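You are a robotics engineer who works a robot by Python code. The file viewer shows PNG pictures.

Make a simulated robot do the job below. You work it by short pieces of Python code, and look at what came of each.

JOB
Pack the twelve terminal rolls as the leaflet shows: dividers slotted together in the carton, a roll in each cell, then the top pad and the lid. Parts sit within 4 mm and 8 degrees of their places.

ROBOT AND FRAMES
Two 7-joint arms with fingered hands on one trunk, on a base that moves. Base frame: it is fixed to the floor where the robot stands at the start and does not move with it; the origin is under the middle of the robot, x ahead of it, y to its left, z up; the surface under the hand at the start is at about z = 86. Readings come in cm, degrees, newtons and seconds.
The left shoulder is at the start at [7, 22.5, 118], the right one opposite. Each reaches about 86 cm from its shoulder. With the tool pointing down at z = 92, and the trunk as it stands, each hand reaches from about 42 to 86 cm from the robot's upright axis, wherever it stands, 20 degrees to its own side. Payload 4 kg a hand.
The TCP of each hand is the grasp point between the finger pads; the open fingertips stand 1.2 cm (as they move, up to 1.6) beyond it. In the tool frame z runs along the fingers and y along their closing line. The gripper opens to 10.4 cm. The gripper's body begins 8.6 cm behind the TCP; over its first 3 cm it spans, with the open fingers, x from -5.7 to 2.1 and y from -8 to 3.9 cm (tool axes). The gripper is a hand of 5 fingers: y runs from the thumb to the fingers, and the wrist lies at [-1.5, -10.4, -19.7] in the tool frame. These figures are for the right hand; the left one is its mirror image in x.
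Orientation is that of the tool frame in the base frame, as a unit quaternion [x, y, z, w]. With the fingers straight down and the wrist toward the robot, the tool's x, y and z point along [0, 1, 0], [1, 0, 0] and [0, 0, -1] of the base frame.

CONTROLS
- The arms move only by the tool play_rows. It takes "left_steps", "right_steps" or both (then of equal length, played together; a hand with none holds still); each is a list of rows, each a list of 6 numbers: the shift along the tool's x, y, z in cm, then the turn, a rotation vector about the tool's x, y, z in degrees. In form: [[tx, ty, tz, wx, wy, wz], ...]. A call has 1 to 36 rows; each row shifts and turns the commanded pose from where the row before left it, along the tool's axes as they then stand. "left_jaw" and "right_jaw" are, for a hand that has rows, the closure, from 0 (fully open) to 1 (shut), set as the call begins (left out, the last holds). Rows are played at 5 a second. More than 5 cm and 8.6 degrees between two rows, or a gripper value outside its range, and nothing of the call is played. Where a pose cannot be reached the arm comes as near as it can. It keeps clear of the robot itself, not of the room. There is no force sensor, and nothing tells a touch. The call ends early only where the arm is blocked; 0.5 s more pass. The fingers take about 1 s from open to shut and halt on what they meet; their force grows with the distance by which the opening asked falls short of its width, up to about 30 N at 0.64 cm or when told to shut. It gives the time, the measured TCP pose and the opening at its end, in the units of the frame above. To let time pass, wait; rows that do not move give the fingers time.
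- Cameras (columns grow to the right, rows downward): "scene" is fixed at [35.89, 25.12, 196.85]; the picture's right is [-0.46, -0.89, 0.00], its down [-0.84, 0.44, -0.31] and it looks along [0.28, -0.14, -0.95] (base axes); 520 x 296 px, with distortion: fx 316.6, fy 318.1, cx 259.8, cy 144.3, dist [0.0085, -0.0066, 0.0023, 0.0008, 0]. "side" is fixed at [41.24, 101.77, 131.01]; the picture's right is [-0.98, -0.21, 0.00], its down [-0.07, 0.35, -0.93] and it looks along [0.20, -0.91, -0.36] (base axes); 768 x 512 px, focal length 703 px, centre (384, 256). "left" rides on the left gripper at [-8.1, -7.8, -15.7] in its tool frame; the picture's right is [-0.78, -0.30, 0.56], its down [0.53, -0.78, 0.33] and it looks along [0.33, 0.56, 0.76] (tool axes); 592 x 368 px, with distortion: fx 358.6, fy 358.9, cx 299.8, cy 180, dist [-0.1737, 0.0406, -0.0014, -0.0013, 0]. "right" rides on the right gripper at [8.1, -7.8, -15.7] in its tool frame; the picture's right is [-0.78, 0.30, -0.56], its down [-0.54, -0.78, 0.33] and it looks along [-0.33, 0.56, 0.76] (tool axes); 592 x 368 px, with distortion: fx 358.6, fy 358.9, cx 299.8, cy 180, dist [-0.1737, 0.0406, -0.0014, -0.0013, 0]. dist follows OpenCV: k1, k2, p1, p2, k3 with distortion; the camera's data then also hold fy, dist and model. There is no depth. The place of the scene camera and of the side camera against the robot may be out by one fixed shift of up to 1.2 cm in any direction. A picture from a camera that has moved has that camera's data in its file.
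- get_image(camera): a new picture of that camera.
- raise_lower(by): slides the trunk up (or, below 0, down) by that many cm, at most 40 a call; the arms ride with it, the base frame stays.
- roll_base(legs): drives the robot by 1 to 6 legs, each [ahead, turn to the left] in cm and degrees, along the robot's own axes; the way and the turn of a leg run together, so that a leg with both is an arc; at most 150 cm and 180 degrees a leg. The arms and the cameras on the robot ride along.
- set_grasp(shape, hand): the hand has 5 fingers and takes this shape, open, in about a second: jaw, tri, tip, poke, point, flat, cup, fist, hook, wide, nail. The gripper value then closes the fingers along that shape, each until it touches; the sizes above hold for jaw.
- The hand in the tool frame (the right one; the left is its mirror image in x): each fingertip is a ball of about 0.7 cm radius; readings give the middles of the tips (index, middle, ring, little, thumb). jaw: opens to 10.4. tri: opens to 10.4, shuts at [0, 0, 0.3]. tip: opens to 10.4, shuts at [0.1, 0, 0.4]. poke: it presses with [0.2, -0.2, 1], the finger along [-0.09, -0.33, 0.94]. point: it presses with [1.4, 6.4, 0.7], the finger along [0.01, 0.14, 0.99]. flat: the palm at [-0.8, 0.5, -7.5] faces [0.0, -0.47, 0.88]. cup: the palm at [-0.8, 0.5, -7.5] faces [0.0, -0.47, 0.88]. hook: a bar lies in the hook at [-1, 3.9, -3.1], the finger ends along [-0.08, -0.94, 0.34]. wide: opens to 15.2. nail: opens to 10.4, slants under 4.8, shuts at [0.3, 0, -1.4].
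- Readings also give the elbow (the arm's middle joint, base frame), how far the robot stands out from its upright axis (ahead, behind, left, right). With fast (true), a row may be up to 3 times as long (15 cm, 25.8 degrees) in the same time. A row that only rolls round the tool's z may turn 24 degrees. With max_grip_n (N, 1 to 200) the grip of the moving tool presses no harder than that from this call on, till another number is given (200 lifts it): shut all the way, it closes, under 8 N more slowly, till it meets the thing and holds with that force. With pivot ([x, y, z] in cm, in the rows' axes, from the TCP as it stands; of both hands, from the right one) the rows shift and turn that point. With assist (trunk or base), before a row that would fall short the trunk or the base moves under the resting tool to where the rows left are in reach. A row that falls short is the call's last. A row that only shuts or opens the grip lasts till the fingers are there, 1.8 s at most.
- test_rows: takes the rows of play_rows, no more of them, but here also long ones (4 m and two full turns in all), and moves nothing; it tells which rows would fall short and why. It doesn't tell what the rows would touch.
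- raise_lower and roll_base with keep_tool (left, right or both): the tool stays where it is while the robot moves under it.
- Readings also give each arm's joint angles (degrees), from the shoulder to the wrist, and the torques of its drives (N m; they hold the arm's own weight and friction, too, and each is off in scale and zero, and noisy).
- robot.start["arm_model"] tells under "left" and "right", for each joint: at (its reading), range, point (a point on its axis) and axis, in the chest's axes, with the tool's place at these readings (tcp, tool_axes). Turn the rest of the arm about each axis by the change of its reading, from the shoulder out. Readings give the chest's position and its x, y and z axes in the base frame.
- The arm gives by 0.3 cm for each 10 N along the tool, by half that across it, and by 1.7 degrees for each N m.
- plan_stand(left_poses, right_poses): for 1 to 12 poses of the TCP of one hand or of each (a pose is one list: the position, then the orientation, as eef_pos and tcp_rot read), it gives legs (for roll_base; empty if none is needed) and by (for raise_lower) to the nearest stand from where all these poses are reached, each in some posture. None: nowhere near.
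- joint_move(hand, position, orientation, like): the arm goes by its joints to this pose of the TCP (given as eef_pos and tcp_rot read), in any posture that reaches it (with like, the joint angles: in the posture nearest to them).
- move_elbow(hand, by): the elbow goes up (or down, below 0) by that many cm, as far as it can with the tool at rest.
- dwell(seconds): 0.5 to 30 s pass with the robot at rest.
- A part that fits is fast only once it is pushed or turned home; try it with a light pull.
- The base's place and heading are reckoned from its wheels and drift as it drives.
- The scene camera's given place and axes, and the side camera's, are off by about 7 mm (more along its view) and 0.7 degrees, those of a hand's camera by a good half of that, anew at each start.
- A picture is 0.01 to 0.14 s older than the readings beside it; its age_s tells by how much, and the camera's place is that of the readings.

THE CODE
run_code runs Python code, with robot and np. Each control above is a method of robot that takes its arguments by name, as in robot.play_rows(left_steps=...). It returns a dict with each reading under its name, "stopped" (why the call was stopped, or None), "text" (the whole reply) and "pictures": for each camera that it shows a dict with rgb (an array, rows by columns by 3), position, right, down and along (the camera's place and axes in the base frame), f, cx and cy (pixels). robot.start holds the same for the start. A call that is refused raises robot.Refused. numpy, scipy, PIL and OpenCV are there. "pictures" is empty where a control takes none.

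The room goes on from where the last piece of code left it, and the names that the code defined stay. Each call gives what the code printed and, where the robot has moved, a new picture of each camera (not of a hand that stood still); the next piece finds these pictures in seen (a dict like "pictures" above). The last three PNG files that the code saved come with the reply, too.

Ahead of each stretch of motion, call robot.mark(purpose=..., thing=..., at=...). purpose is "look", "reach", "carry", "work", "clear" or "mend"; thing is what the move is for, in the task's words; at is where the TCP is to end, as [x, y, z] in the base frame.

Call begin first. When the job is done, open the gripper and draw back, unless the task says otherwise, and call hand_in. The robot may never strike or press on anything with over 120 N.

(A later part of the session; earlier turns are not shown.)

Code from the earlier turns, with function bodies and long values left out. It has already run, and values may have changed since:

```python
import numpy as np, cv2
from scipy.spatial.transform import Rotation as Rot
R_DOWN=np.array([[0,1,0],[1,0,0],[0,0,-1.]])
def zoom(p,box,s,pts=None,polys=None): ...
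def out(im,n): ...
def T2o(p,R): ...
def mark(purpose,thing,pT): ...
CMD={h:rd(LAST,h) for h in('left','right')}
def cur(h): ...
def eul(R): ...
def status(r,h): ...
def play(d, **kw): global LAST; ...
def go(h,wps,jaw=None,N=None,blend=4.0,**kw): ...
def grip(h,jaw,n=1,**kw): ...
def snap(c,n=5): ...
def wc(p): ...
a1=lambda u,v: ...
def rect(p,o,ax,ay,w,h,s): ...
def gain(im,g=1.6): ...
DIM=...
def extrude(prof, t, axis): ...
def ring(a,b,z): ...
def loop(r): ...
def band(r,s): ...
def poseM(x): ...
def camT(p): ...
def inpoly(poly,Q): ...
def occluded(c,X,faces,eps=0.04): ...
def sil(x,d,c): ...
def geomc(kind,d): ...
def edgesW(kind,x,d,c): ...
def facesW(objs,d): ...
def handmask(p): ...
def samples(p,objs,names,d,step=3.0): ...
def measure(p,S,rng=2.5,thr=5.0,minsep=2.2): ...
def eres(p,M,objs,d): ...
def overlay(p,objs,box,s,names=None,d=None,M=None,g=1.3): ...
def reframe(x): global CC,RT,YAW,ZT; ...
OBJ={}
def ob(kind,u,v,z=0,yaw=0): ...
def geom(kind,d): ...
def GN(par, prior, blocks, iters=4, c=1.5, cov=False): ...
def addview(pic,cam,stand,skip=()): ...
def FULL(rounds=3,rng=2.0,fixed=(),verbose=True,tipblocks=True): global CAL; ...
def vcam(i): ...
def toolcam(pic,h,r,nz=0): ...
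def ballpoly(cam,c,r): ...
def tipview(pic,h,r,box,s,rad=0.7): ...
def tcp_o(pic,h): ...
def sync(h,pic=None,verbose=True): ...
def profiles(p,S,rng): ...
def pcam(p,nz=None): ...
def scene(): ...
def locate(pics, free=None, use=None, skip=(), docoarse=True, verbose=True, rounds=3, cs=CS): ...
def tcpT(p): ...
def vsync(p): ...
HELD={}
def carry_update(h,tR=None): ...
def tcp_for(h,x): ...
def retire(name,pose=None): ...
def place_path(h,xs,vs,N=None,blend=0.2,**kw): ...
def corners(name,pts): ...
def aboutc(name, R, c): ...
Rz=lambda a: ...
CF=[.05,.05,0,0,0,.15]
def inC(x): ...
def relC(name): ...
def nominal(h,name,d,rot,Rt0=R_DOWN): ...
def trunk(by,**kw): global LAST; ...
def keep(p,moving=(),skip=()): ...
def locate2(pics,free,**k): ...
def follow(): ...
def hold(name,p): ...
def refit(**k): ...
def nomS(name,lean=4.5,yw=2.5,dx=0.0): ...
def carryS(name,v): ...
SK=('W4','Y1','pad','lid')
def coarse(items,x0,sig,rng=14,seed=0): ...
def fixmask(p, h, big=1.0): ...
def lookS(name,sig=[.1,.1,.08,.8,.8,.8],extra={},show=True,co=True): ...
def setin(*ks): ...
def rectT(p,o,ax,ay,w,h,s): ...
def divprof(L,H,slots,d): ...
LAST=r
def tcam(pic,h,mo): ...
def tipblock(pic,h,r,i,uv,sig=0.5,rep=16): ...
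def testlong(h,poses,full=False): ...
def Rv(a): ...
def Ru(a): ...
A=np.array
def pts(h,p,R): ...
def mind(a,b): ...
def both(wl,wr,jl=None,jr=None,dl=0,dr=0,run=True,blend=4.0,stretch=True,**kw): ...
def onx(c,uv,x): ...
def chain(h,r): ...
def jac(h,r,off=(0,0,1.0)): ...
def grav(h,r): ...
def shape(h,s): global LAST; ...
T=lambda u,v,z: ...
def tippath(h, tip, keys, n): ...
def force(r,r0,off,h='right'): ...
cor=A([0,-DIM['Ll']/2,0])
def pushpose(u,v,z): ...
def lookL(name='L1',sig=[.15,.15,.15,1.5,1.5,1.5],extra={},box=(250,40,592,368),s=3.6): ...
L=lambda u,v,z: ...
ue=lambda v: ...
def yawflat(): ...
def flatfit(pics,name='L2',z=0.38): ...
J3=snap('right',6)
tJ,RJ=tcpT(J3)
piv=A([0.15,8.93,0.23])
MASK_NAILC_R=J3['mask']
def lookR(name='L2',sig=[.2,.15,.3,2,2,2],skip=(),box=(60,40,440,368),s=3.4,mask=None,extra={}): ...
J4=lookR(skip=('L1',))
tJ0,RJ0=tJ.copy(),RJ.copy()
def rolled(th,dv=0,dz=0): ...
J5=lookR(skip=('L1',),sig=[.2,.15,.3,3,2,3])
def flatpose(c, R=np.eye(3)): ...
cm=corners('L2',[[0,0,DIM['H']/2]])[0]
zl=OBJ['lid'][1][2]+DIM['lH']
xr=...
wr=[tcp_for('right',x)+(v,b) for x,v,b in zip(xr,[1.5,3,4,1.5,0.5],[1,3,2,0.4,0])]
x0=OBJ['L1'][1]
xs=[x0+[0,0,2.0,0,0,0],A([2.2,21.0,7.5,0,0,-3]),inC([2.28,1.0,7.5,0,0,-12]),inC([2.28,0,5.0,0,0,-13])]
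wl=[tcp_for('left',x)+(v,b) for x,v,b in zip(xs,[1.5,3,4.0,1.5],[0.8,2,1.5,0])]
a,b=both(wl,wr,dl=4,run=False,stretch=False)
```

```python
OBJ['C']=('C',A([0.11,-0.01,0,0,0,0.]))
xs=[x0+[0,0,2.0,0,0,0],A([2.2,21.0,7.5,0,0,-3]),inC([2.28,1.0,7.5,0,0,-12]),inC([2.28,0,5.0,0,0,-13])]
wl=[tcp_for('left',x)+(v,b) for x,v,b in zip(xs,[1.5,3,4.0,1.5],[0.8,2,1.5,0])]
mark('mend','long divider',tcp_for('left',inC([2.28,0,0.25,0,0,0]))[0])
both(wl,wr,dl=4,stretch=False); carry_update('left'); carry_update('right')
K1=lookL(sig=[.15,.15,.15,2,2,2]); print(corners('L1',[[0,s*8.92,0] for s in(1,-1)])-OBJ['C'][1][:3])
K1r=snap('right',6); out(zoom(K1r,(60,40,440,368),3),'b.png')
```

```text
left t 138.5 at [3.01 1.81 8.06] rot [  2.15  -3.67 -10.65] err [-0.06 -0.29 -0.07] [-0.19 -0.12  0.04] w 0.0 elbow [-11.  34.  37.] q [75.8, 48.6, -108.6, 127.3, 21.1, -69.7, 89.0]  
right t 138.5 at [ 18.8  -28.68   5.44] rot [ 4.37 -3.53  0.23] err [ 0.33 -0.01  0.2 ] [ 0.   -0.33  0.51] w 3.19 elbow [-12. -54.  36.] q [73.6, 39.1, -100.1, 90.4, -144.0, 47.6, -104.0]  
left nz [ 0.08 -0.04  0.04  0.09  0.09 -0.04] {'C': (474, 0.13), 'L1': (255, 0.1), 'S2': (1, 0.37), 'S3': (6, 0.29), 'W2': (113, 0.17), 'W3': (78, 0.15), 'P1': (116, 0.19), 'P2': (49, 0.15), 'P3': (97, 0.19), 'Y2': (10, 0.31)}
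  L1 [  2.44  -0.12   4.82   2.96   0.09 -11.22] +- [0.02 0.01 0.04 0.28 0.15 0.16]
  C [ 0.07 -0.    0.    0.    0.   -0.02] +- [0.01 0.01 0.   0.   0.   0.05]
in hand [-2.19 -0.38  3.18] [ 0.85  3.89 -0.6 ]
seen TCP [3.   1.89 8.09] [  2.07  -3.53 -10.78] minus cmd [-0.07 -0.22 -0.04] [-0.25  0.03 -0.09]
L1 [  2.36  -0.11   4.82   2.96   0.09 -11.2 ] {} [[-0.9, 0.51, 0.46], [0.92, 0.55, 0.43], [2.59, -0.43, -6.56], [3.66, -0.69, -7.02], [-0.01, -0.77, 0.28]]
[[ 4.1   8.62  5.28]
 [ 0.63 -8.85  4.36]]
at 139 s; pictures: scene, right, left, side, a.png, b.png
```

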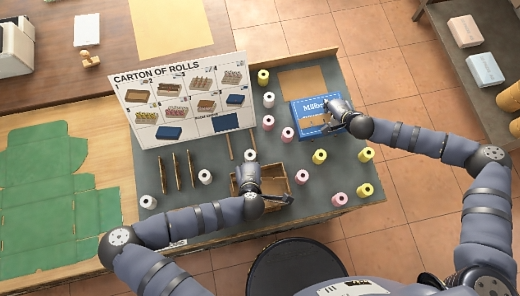

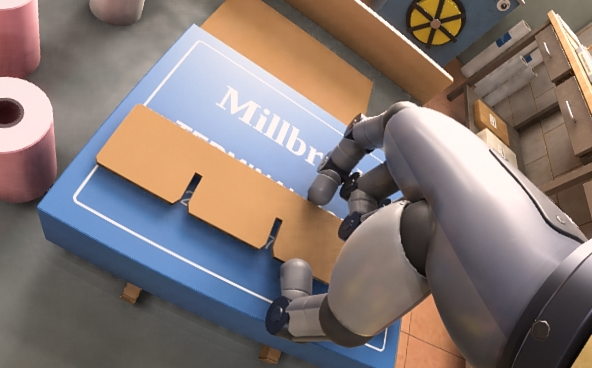

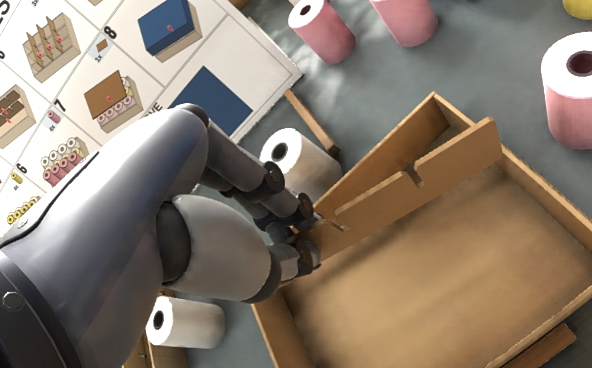

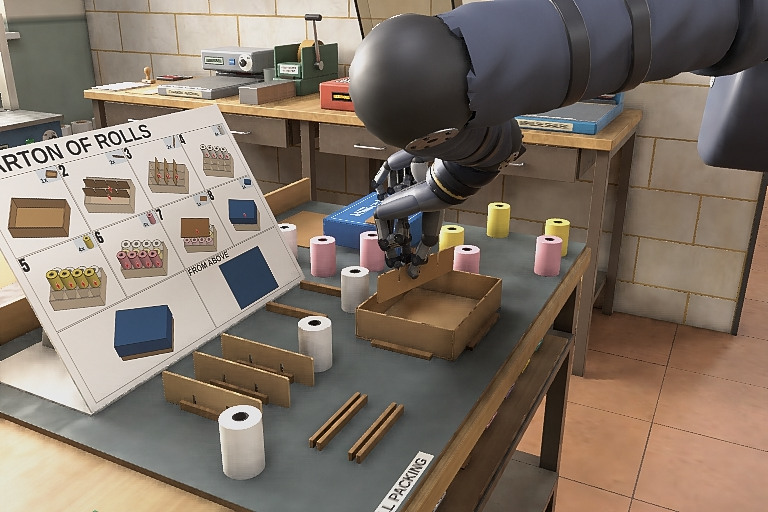

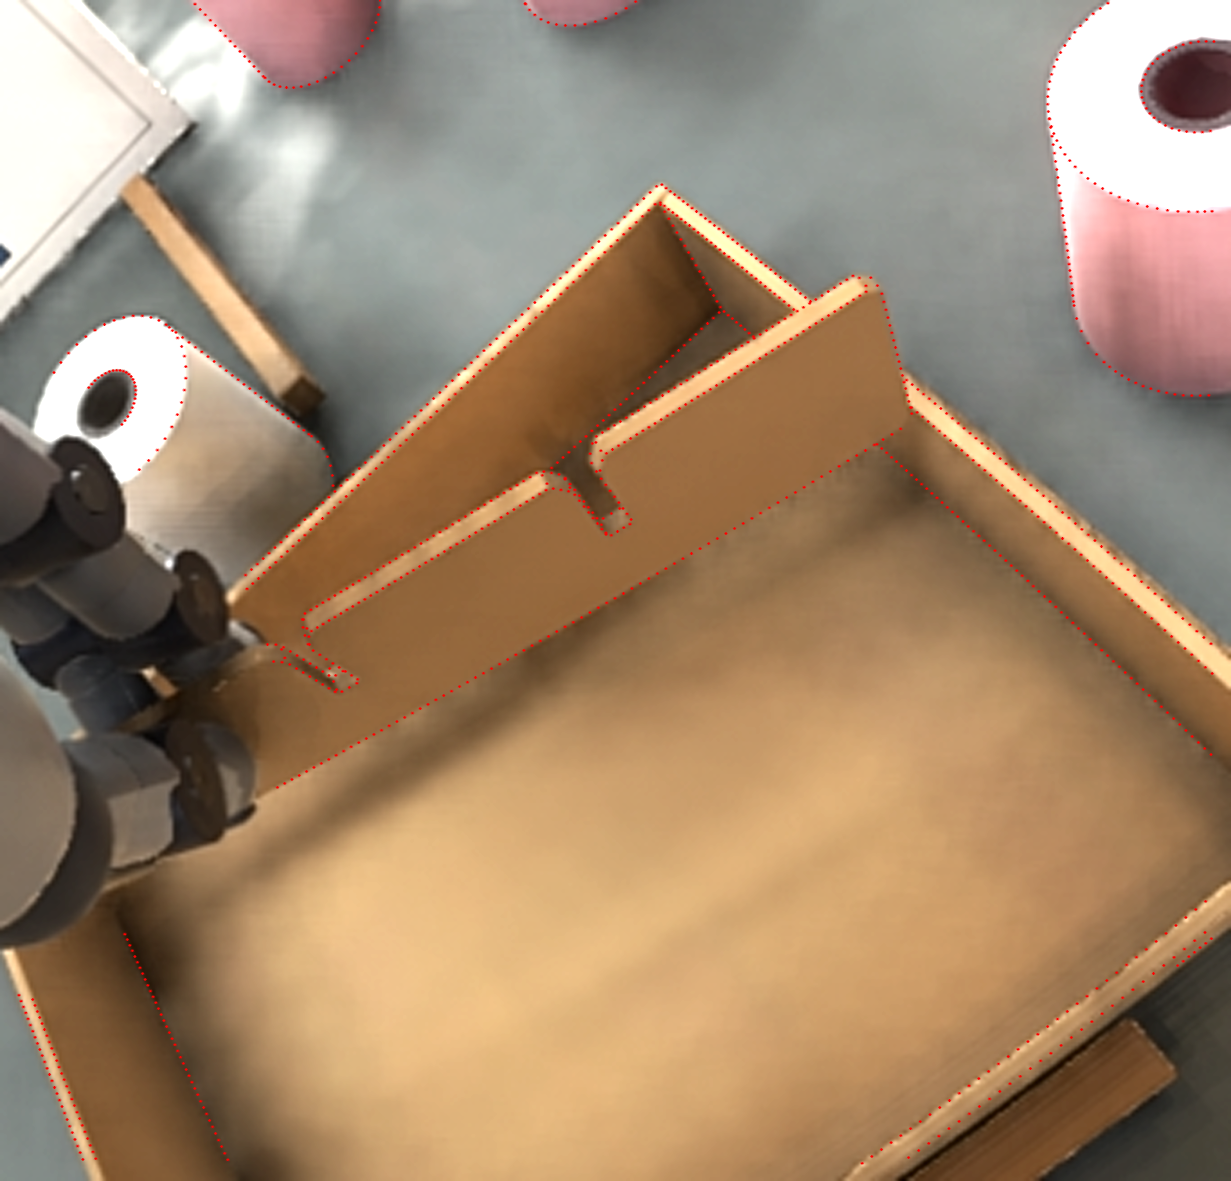

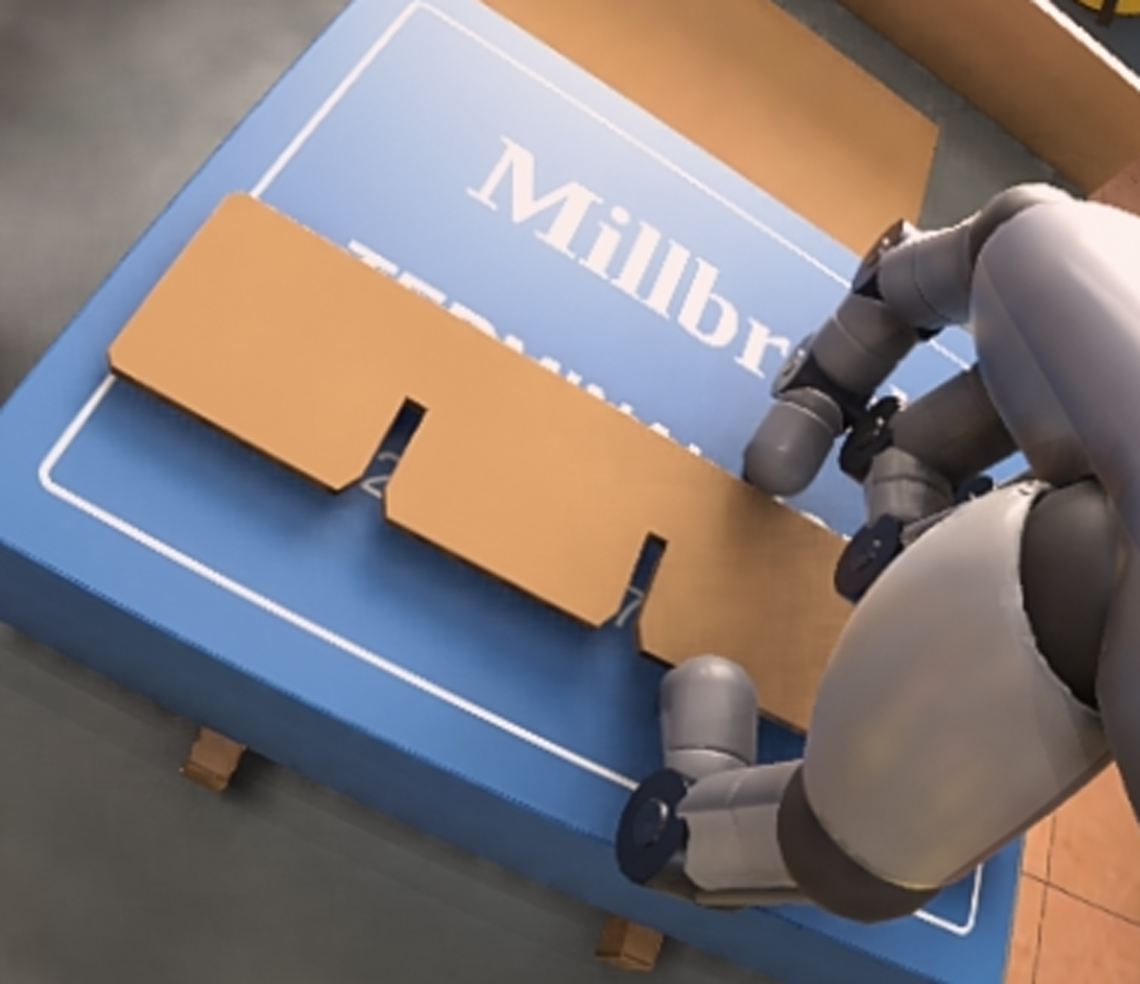

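```python
place_path('left',[inC([2.28,0,4.7,0,0,-14]),inC([2.28,0,0.75,0,0,-14])],[0.5,1.2],blend=0.1)
K2=lookL(sig=[.1,.1,.1,1,1.5,1.5]); print(corners('L1',[[0,s*8.92,z] for s in(1,-1) for z in (0,3.75)])-OBJ['C'][1][:3])
```

```text
left t 140.2 at [3.08 2.1  3.92] rot [ -0.41  -4.03 -13.4 ] err [ 0.05 -0.03  0.01] [ 0.41 -0.25  0.02] w 0.0 elbow [-13.  34.  35.] q [70.8, 49.7, -110.7, 122.3, 13.9, -60.3, 90.0]  
left nz [ 0.02 -0.04 -0.06  0.02  0.13 -0.02] {'C': (582, 0.12), 'L1': (274, 0.07), 'S3': (3, 0.17), 'W2': (42, 0.16), 'W3': (86, 0.22), 'P1': (50, 0.2), 'P2': (23, 0.18), 'P3': (84, 0.15)}
  L1 [  2.4    0.07   0.69   0.34  -0.06 -14.06] +- [0.02 0.01 0.03 0.25 0.13 0.15]
  C [ 0.07  0.01  0.    0.    0.   -0.  ] +- [0.01 0.01 0.   0.   0.   0.04]
in hand [-2.19 -0.37  3.2 ] [ 0.85  3.97 -0.59]
seen TCP [3.06 2.19 3.89] [ -0.53  -3.98 -13.46] minus cmd [ 0.03  0.06 -0.02] [ 0.31 -0.17 -0.05]
L1 [  2.33   0.07   0.69   0.34  -0.06 -14.05] {} [[-0.9, 0.51, 0.46], [0.92, 0.55, 0.43], [2.59, -0.43, -6.56], [3.66, -0.69, -7.02], [-0.01, -0.77, 0.28]]
[[ 4.5   8.72  0.74]
 [ 4.49  8.7   4.49]
 [ 0.16 -8.59  0.63]
 [ 0.16 -8.61  4.38]]
at 140 s; pictures: scene, left, side, a.png
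```

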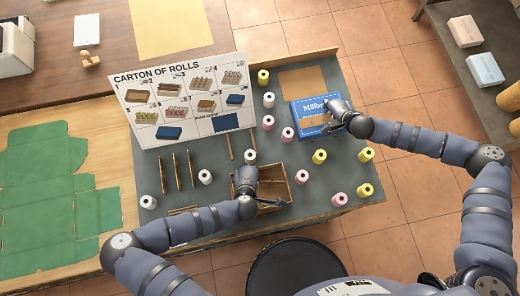

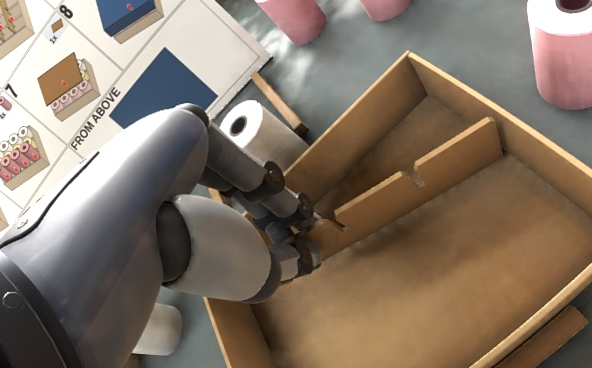

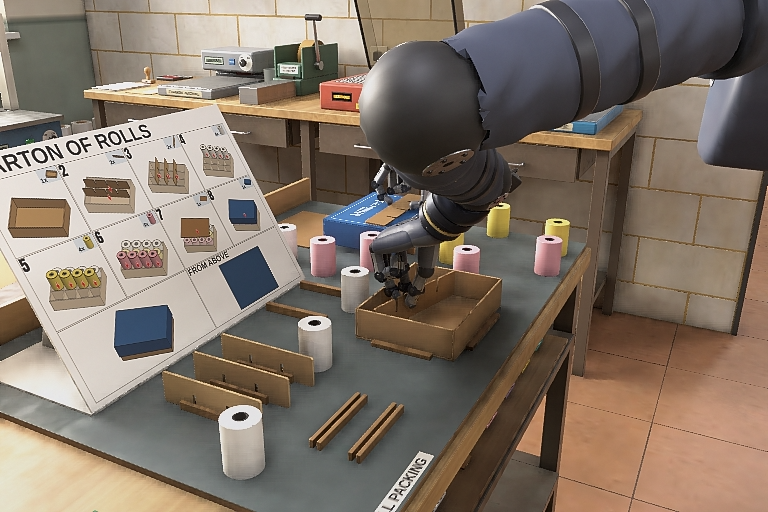

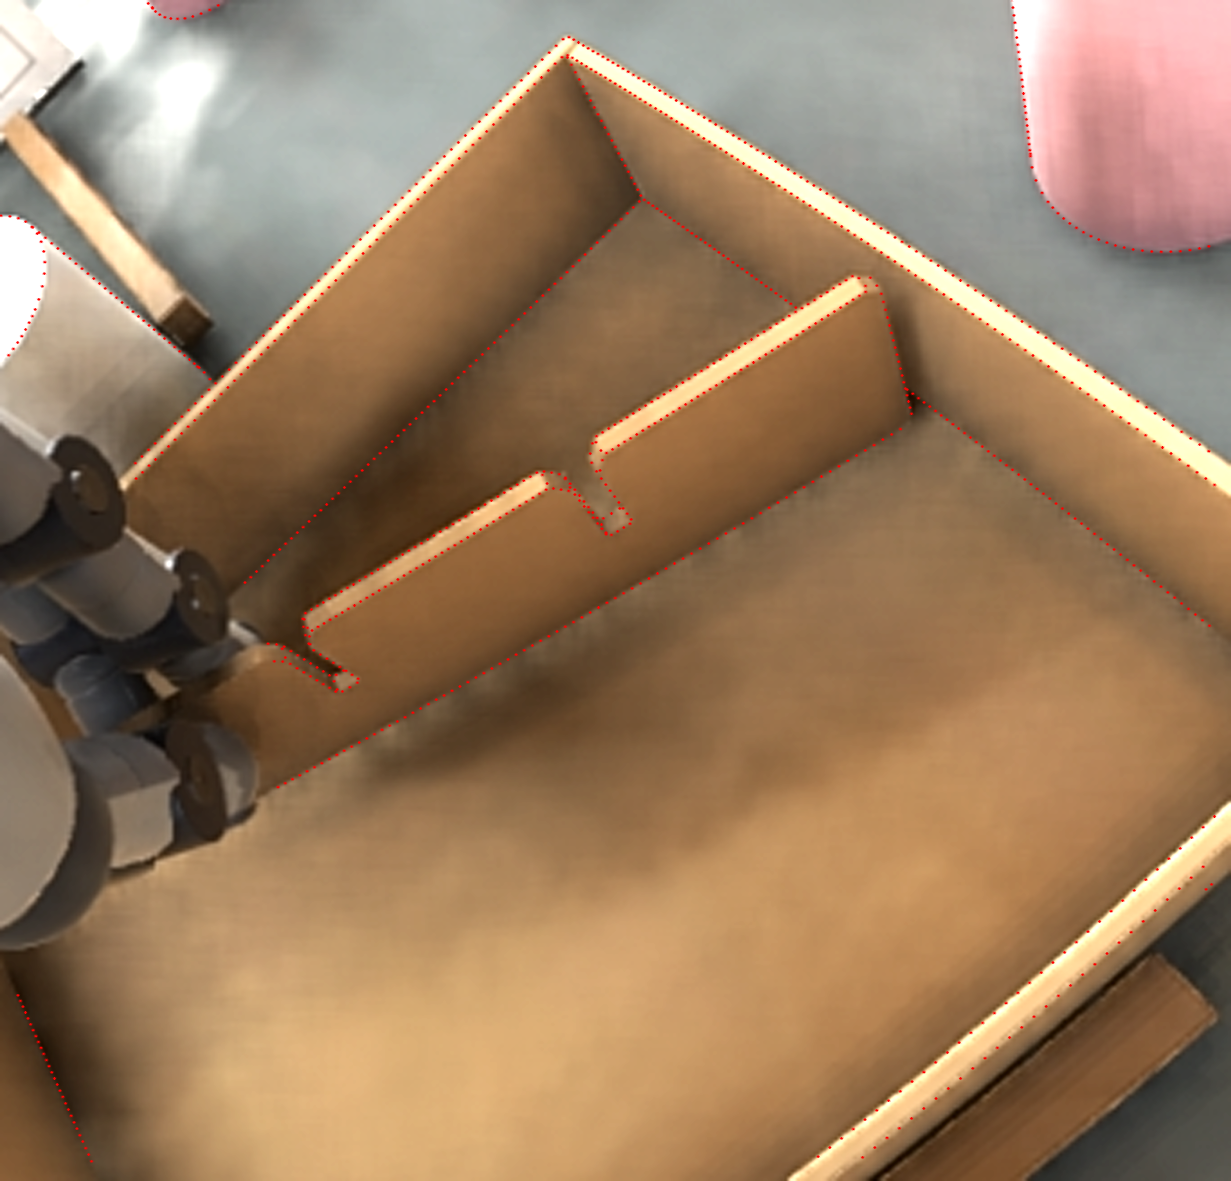

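```python
place_path('left',[inC([2.285,0,0.55,0,0,-4]),inC([2.285,0,0.42,0,0,0])],[0.5,0.25],blend=0.1,N=5)
K3=lookL(sig=[.1,.1,.1,1,1.5,1.5]); print(corners('L1',[[0,s*8.92,z] for s in(1,-1) for z in (0,3.75)])-OBJ['C'][1][:3])
```

```text
left t 141.6 at [2.45 2.33 3.63] rot [-1.05 -3.97  0.34] err [-0.03  0.09  0.02] [-0.18 -0.01 -0.29] w 0.0 elbow [-12.  33.  33.] q [67.5, 46.0, -108.4, 123.2, 13.4, -73.9, 101.5]  
left nz [-0.09 -0.05 -0.03  0.07 -0.    0.01] {'C': (546, 0.1), 'L1': (273, 0.09), 'W2': (2, 0.08), 'W3': (138, 0.17), 'P1': (19, 0.16), 'P2': (10, 0.25), 'P3': (45, 0.11)}
  L1 [ 2.08 -0.05  0.55 -2.01  0.97 -4.11] +- [0.02 0.02 0.03 0.25 0.14 0.16]
  C [0.07 0.02 0.   0.   0.   0.1 ] +- [0.01 0.01 0.   0.   0.   0.06]
in hand [-2.26 -0.58  3.12] [-0.99  4.95 -4.35]
seen TCP [2.44 2.28 3.65] [-1.17 -3.93  0.36] minus cmd [-0.05  0.03  0.04] [-0.3   0.03 -0.27]
L1 [ 2.02 -0.07  0.55 -2.01  0.97 -4.21] {} [[-0.99, 0.45, 0.48], [0.91, 0.61, 0.59], [2.59, -0.43, -6.56], [3.66, -0.69, -7.02], [-0.01, -0.77, 0.28]]
[[ 2.65  8.83  0.23]
 [ 2.72  8.96  3.97]
 [ 1.38 -8.96  0.86]
 [ 1.45 -8.83  4.61]]
at 142 s; pictures: scene, left, side, a.png
```

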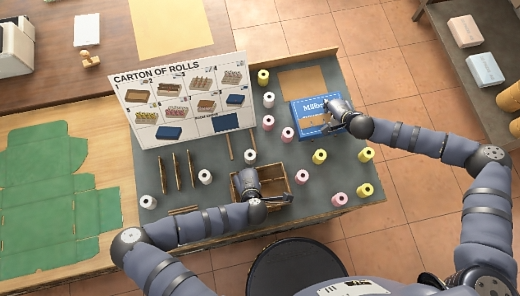

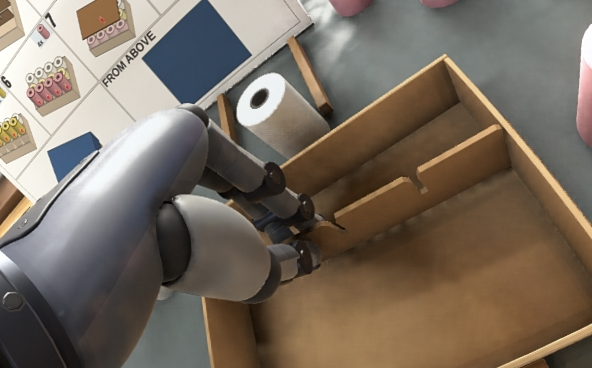

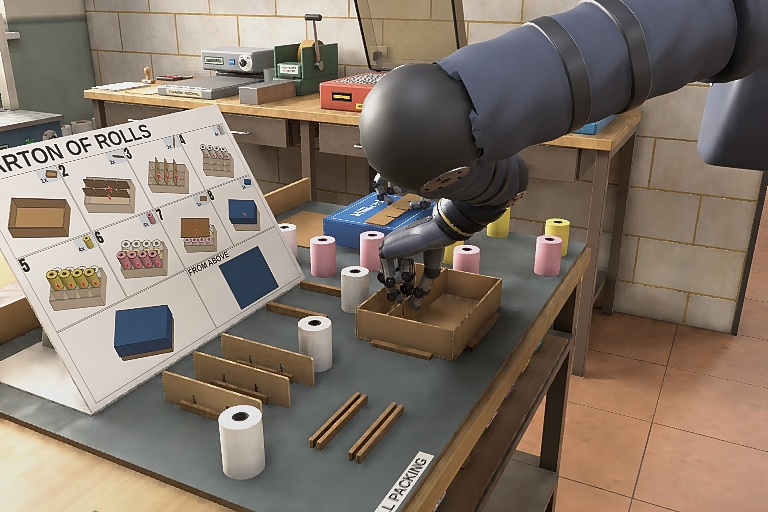

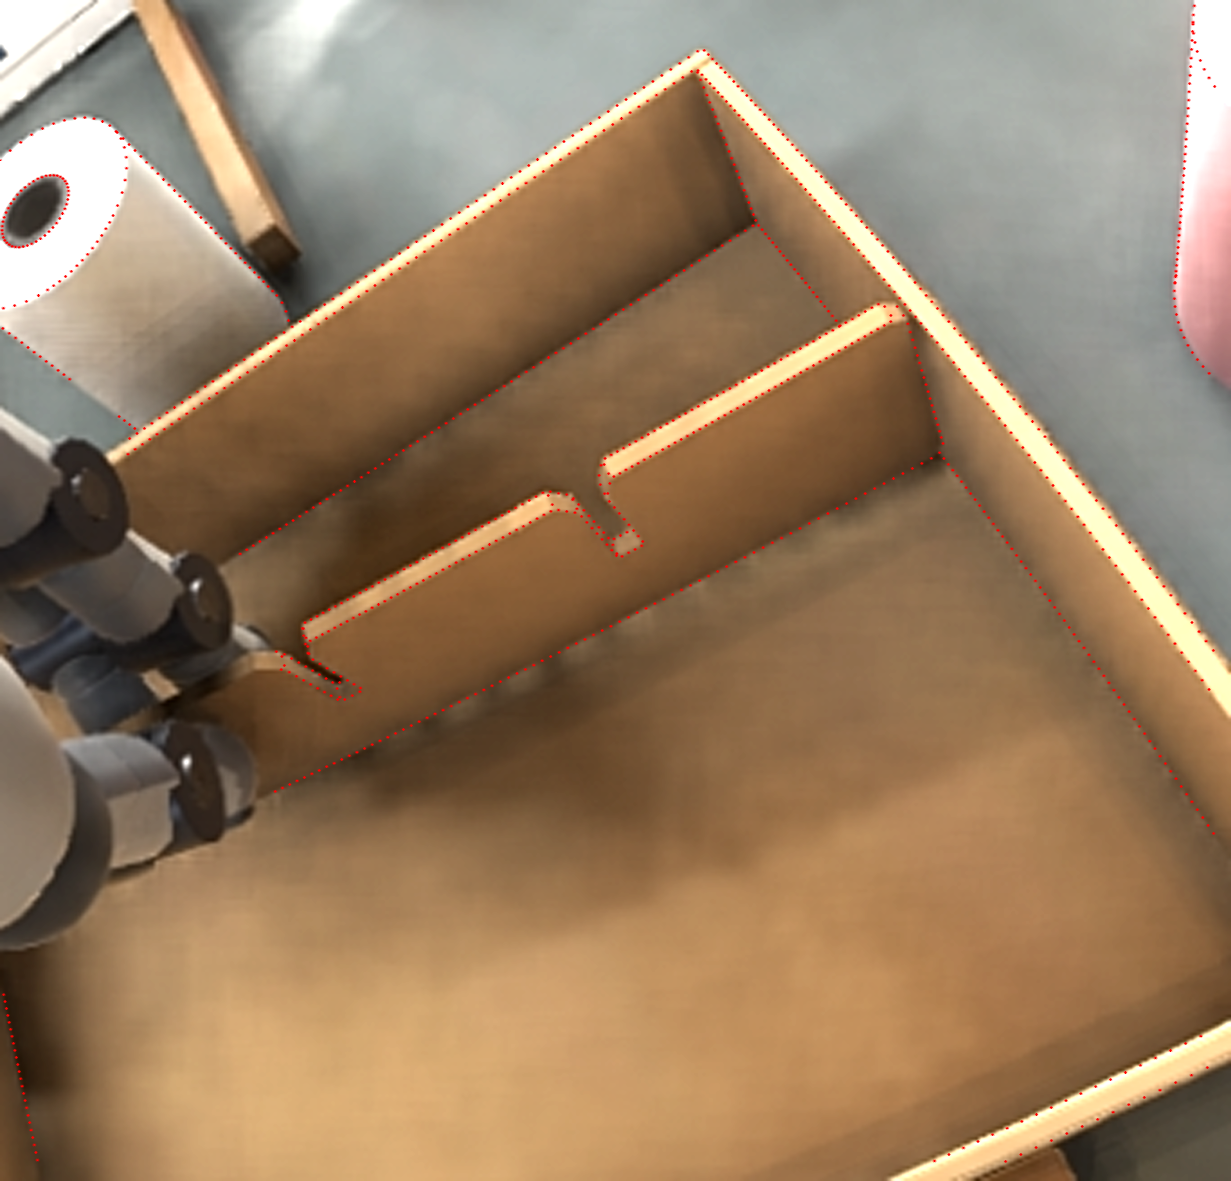

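```python
p0,R0=cur('left'); c=corners('L1',[[0,0,1.9]])[0]+[0.2,0,0]
Rn=Rz(-7)@Ru(1.2)
go('left',[(c+Rn@(p0-c)+[0,0.03,0.0],Rn@R0,0.3)],N=3); 
HELD['left']=('L1',A([-2.24,-0.42,3.14]),R_DOWN.T@Rot.from_rotvec(np.radians([-0.5,4.3,-1.5])).as_matrix()); carry_update('left')
K4=lookL(sig=[.15,.1,.15,1.5,1.5,2]); print(corners('L1',[[0,s*8.92,z] for s in(1,-1) for z in (0,3.75)])-OBJ['C'][1][:3])
```

```text
left t 142.5 at [2.74 2.31 3.69] rot [ 0.3  -3.82 -6.3 ] err [ 0.03  0.06 -0.01] [0.28 0.09 0.44] w 0.0 elbow [-13.  33.  34.] q [69.0, 47.3, -109.5, 122.9, 13.7, -68.7, 95.6]  
left nz [ 0.01 -0.02 -0.02  0.03  0.04  0.  ] {'C': (579, 0.1), 'L1': (266, 0.09), 'S3': (3, 0.53), 'W2': (20, 0.13), 'W3': (111, 0.17), 'P1': (29, 0.2), 'P2': (11, 0.22), 'P3': (61, 0.12)}
  L1 [  2.08   0.07   0.54  -0.39   1.18 -10.55] +- [0.02 0.01 0.03 0.26 0.14 0.15]
  C [0.07 0.02 0.   0.   0.   0.08] +- [0.01 0.01 0.   0.   0.   0.05]
in hand [-2.25 -0.58  3.11] [-0.8   4.96 -4.24]
seen TCP [2.7  2.25 3.7 ] [ 0.21 -3.81 -6.3 ] minus cmd [-0.01  0.    0.  ] [0.19 0.1  0.43]
L1 [  2.01   0.05   0.54  -0.38   1.18 -10.63] {} [[-0.99, 0.45, 0.48], [0.91, 0.61, 0.59], [2.59, -0.43, -6.56], [3.66, -0.69, -7.02], [-0.01, -0.77, 0.28]]
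[[ 3.65  8.82  0.46]
 [ 3.73  8.84  4.21]
 [ 0.38 -8.71  0.62]
 [ 0.46 -8.7   4.37]]
at 143 s; pictures: scene, left, side, a.png
```

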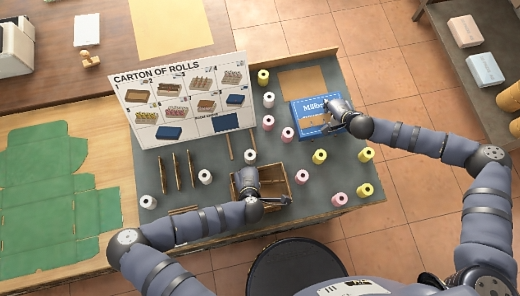

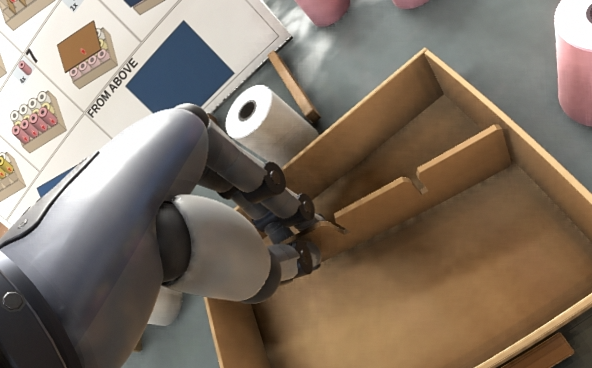

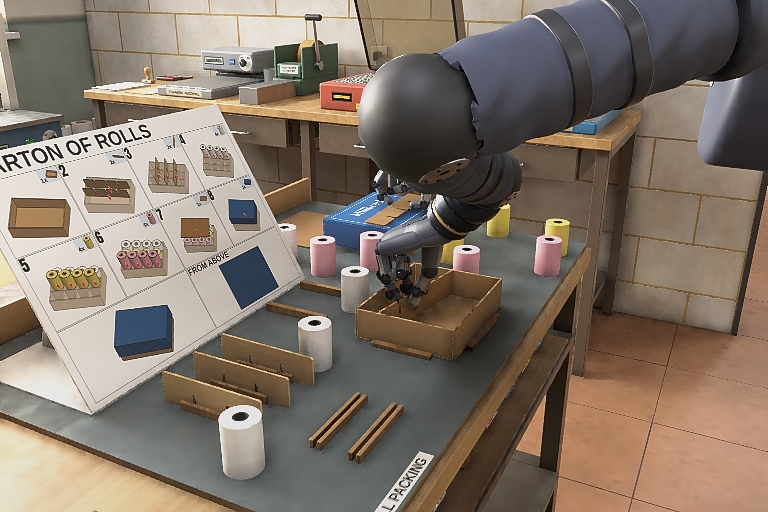

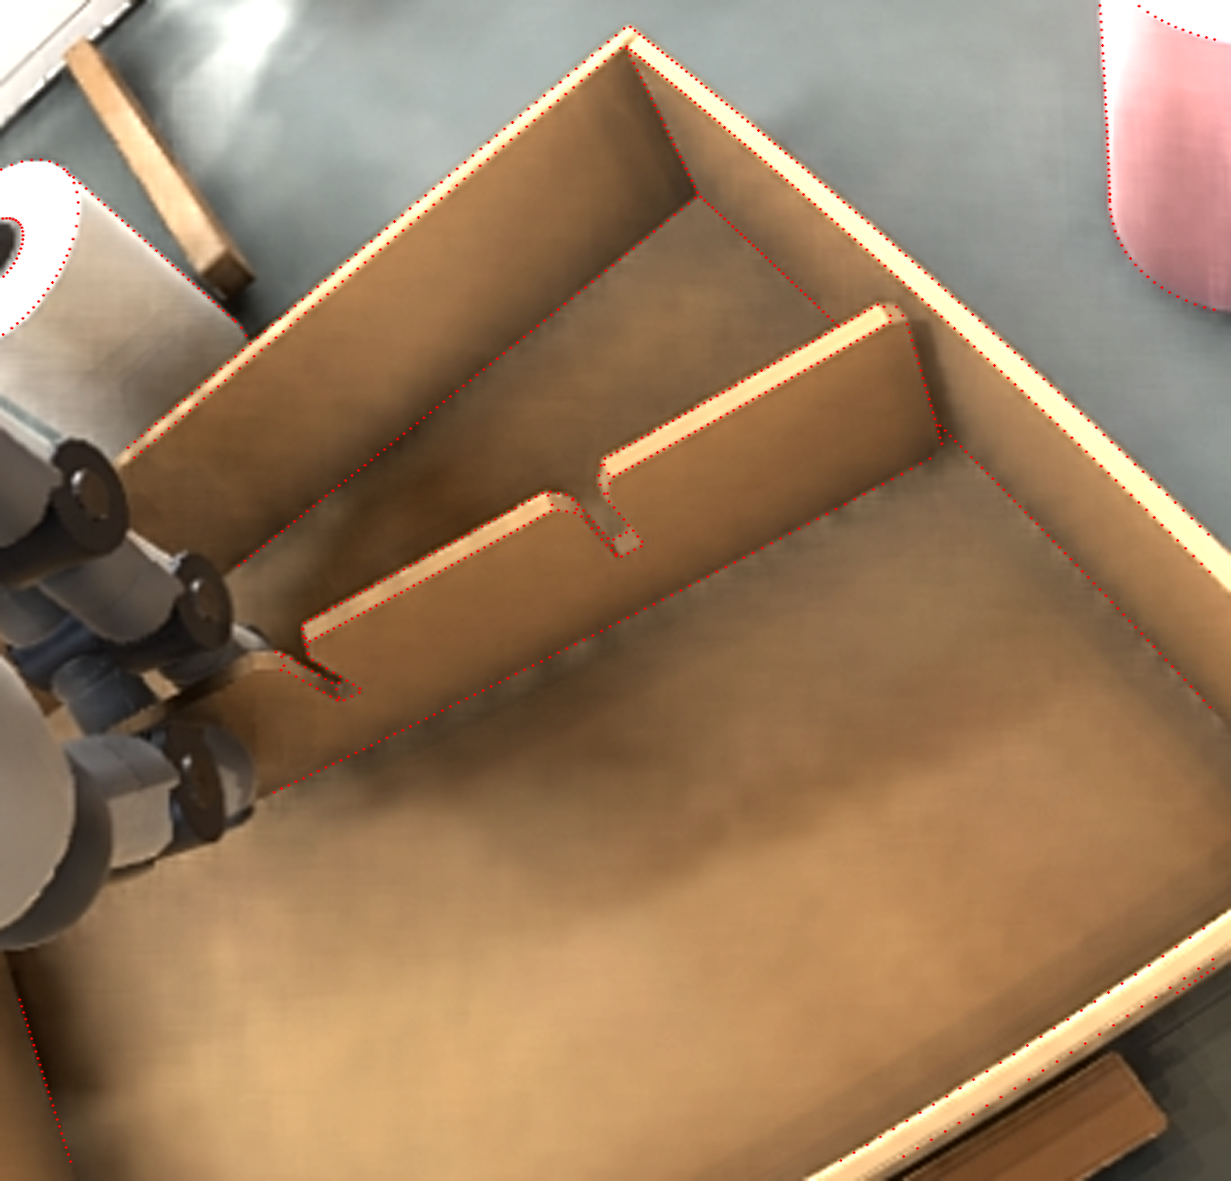

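```python
place_path('left',[inC([2.285,0.0,0.47,0,0,-5]),inC([2.285,0.0,0.42,0,0,0])],[0.4,0.2],blend=0.1,N=5)
K5=lookL(sig=[.1,.1,.1,1,1.5,2]); print(corners('L1',[[0,s*8.92,z] for s in(1,-1) for z in (0,3.75)])-OBJ['C'][1][:3])
```

```text
left t 143.9 at [2.45 2.35 3.68] rot [ 0.71 -5.06  4.17] err [-0.04  0.1   0.08] [ 0.1  -0.07 -0.11] w 0.0 elbow [-11.  32.  32.] q [65.6, 43.7, -106.8, 122.8, 13.0, -80.2, 103.3]  
left nz [-0.03 -0.08 -0.   -0.    0.08  0.01] {'C': (527, 0.09), 'L1': (269, 0.09), 'W3': (146, 0.2), 'P1': (13, 0.07), 'P2': (2, 0.22)}
  L1 [ 2.38  0.03  0.44 -0.31  0.08 -0.42] +- [0.02 0.02 0.03 0.26 0.14 0.17]
  C [0.08 0.01 0.   0.   0.   0.16] +- [0.01 0.02 0.   0.   0.   0.08]
in hand [-2.26 -0.58  3.12] [-1.09  4.96 -4.51]
seen TCP [2.53 2.27 3.62] [ 0.59 -4.89  4.08] minus cmd [0.04 0.02 0.03] [-0.03  0.09 -0.22]
L1 [ 2.3   0.01  0.44 -0.31  0.08 -0.58] {} [[-0.99, 0.45, 0.48], [0.91, 0.61, 0.59], [2.59, -0.43, -6.56], [3.66, -0.69, -7.02], [-0.01, -0.77, 0.28]]
[[ 2.36  8.93  0.39]
 [ 2.37  8.95  4.14]
 [ 2.23 -8.91  0.49]
 [ 2.24 -8.89  4.24]]
at 144 s; pictures: scene, left, side, a.png
```

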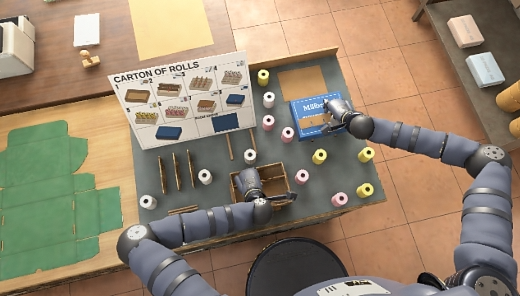

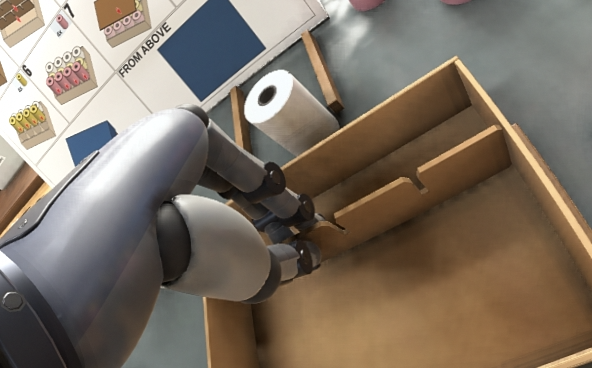

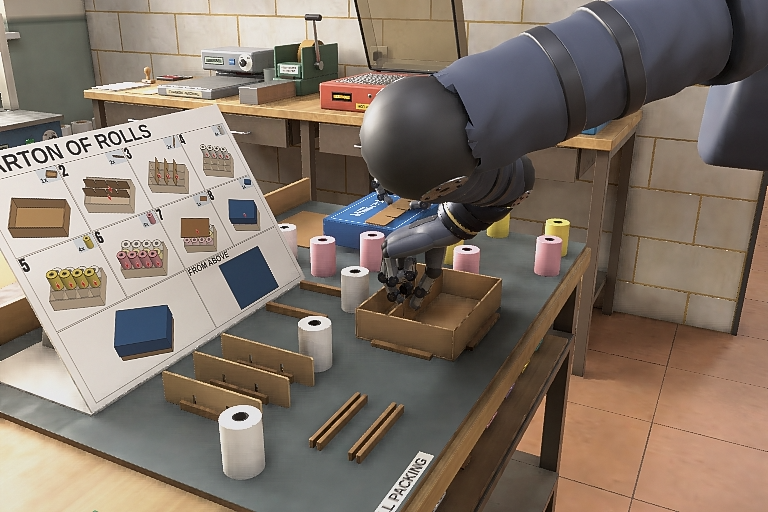

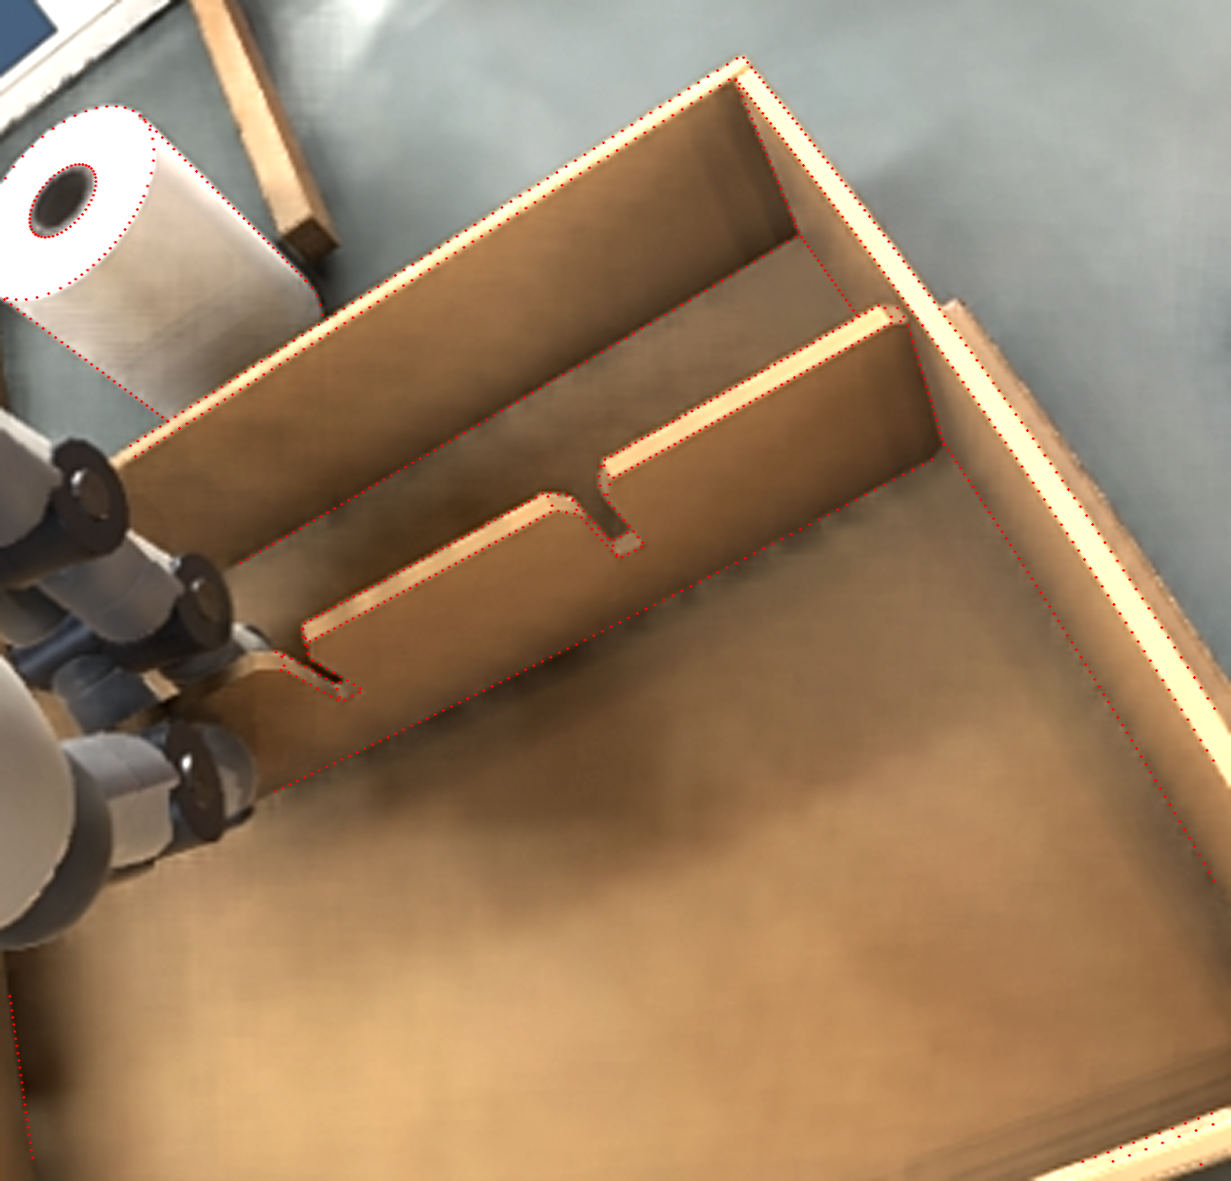

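```python
place_path('left',[inC([2.28,0.0,0.2,0,0.2,0])],[0.15],N=2)
grip('left',1.0,max_grip_n=3)
K6=lookL(sig=[.1,.1,.05,.5,1.5,2]); print(corners('L1',[[0,s*8.92,z] for s in(1,-1) for z in (0,3.75)])-OBJ['C'][1][:3])
```

```text
left t 144.5 at [2.41 2.35 3.43] rot [ 1.19 -5.19  4.63] err [-0.09  0.1   0.03] [ 0.3  -0.37  0.03] w 0.0 elbow [-11.  32.  32.] q [65.3, 43.2, -106.8, 122.6, 12.7, -81.3, 103.5]  
left t 145.1 at [2.4  2.33 3.41] rot [ 1.19 -5.19  4.63] err [-0.1   0.08  0.01] [ 0.3  -0.37  0.03] w 0.0 elbow [-11.  32.  32.] q [65.3, 43.2, -106.8, 122.6, 12.7, -81.2, 103.5]  
left nz [-0.14 -0.05 -0.11 -0.03  0.04 -0.04] {'C': (513, 0.1), 'L1': (276, 0.06), 'W3': (146, 0.22), 'P1': (10, 0.07)}
  L1 [ 2.34  0.05  0.33 -0.86 -0.22  0.38] +- [0.02 0.02 0.02 0.24 0.14 0.16]
  C [0.08 0.04 0.   0.   0.   0.17] +- [0.01 0.02 0.   0.   0.   0.08]
in hand [-2.3  -0.58  3.05] [-2.15  4.83 -4.17]
seen TCP [2.46 2.3  3.46] [ 1.09 -5.05  4.55] minus cmd [-0.03  0.05  0.06] [ 0.2  -0.24 -0.06]
L1 [ 2.26  0.01  0.33 -0.87 -0.22  0.21] {} [[-0.91, 0.43, 0.45], [0.91, 0.61, 0.59], [2.46, -0.54, -6.41], [3.61, -0.59, -6.98], [0.04, -0.91, 0.31]]
[[ 2.2   8.93  0.19]
 [ 2.18  8.99  3.94]
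 [ 2.31 -8.91  0.46]
 [ 2.3  -8.85  4.21]]
at 145 s; pictures: scene, side, a.png
```

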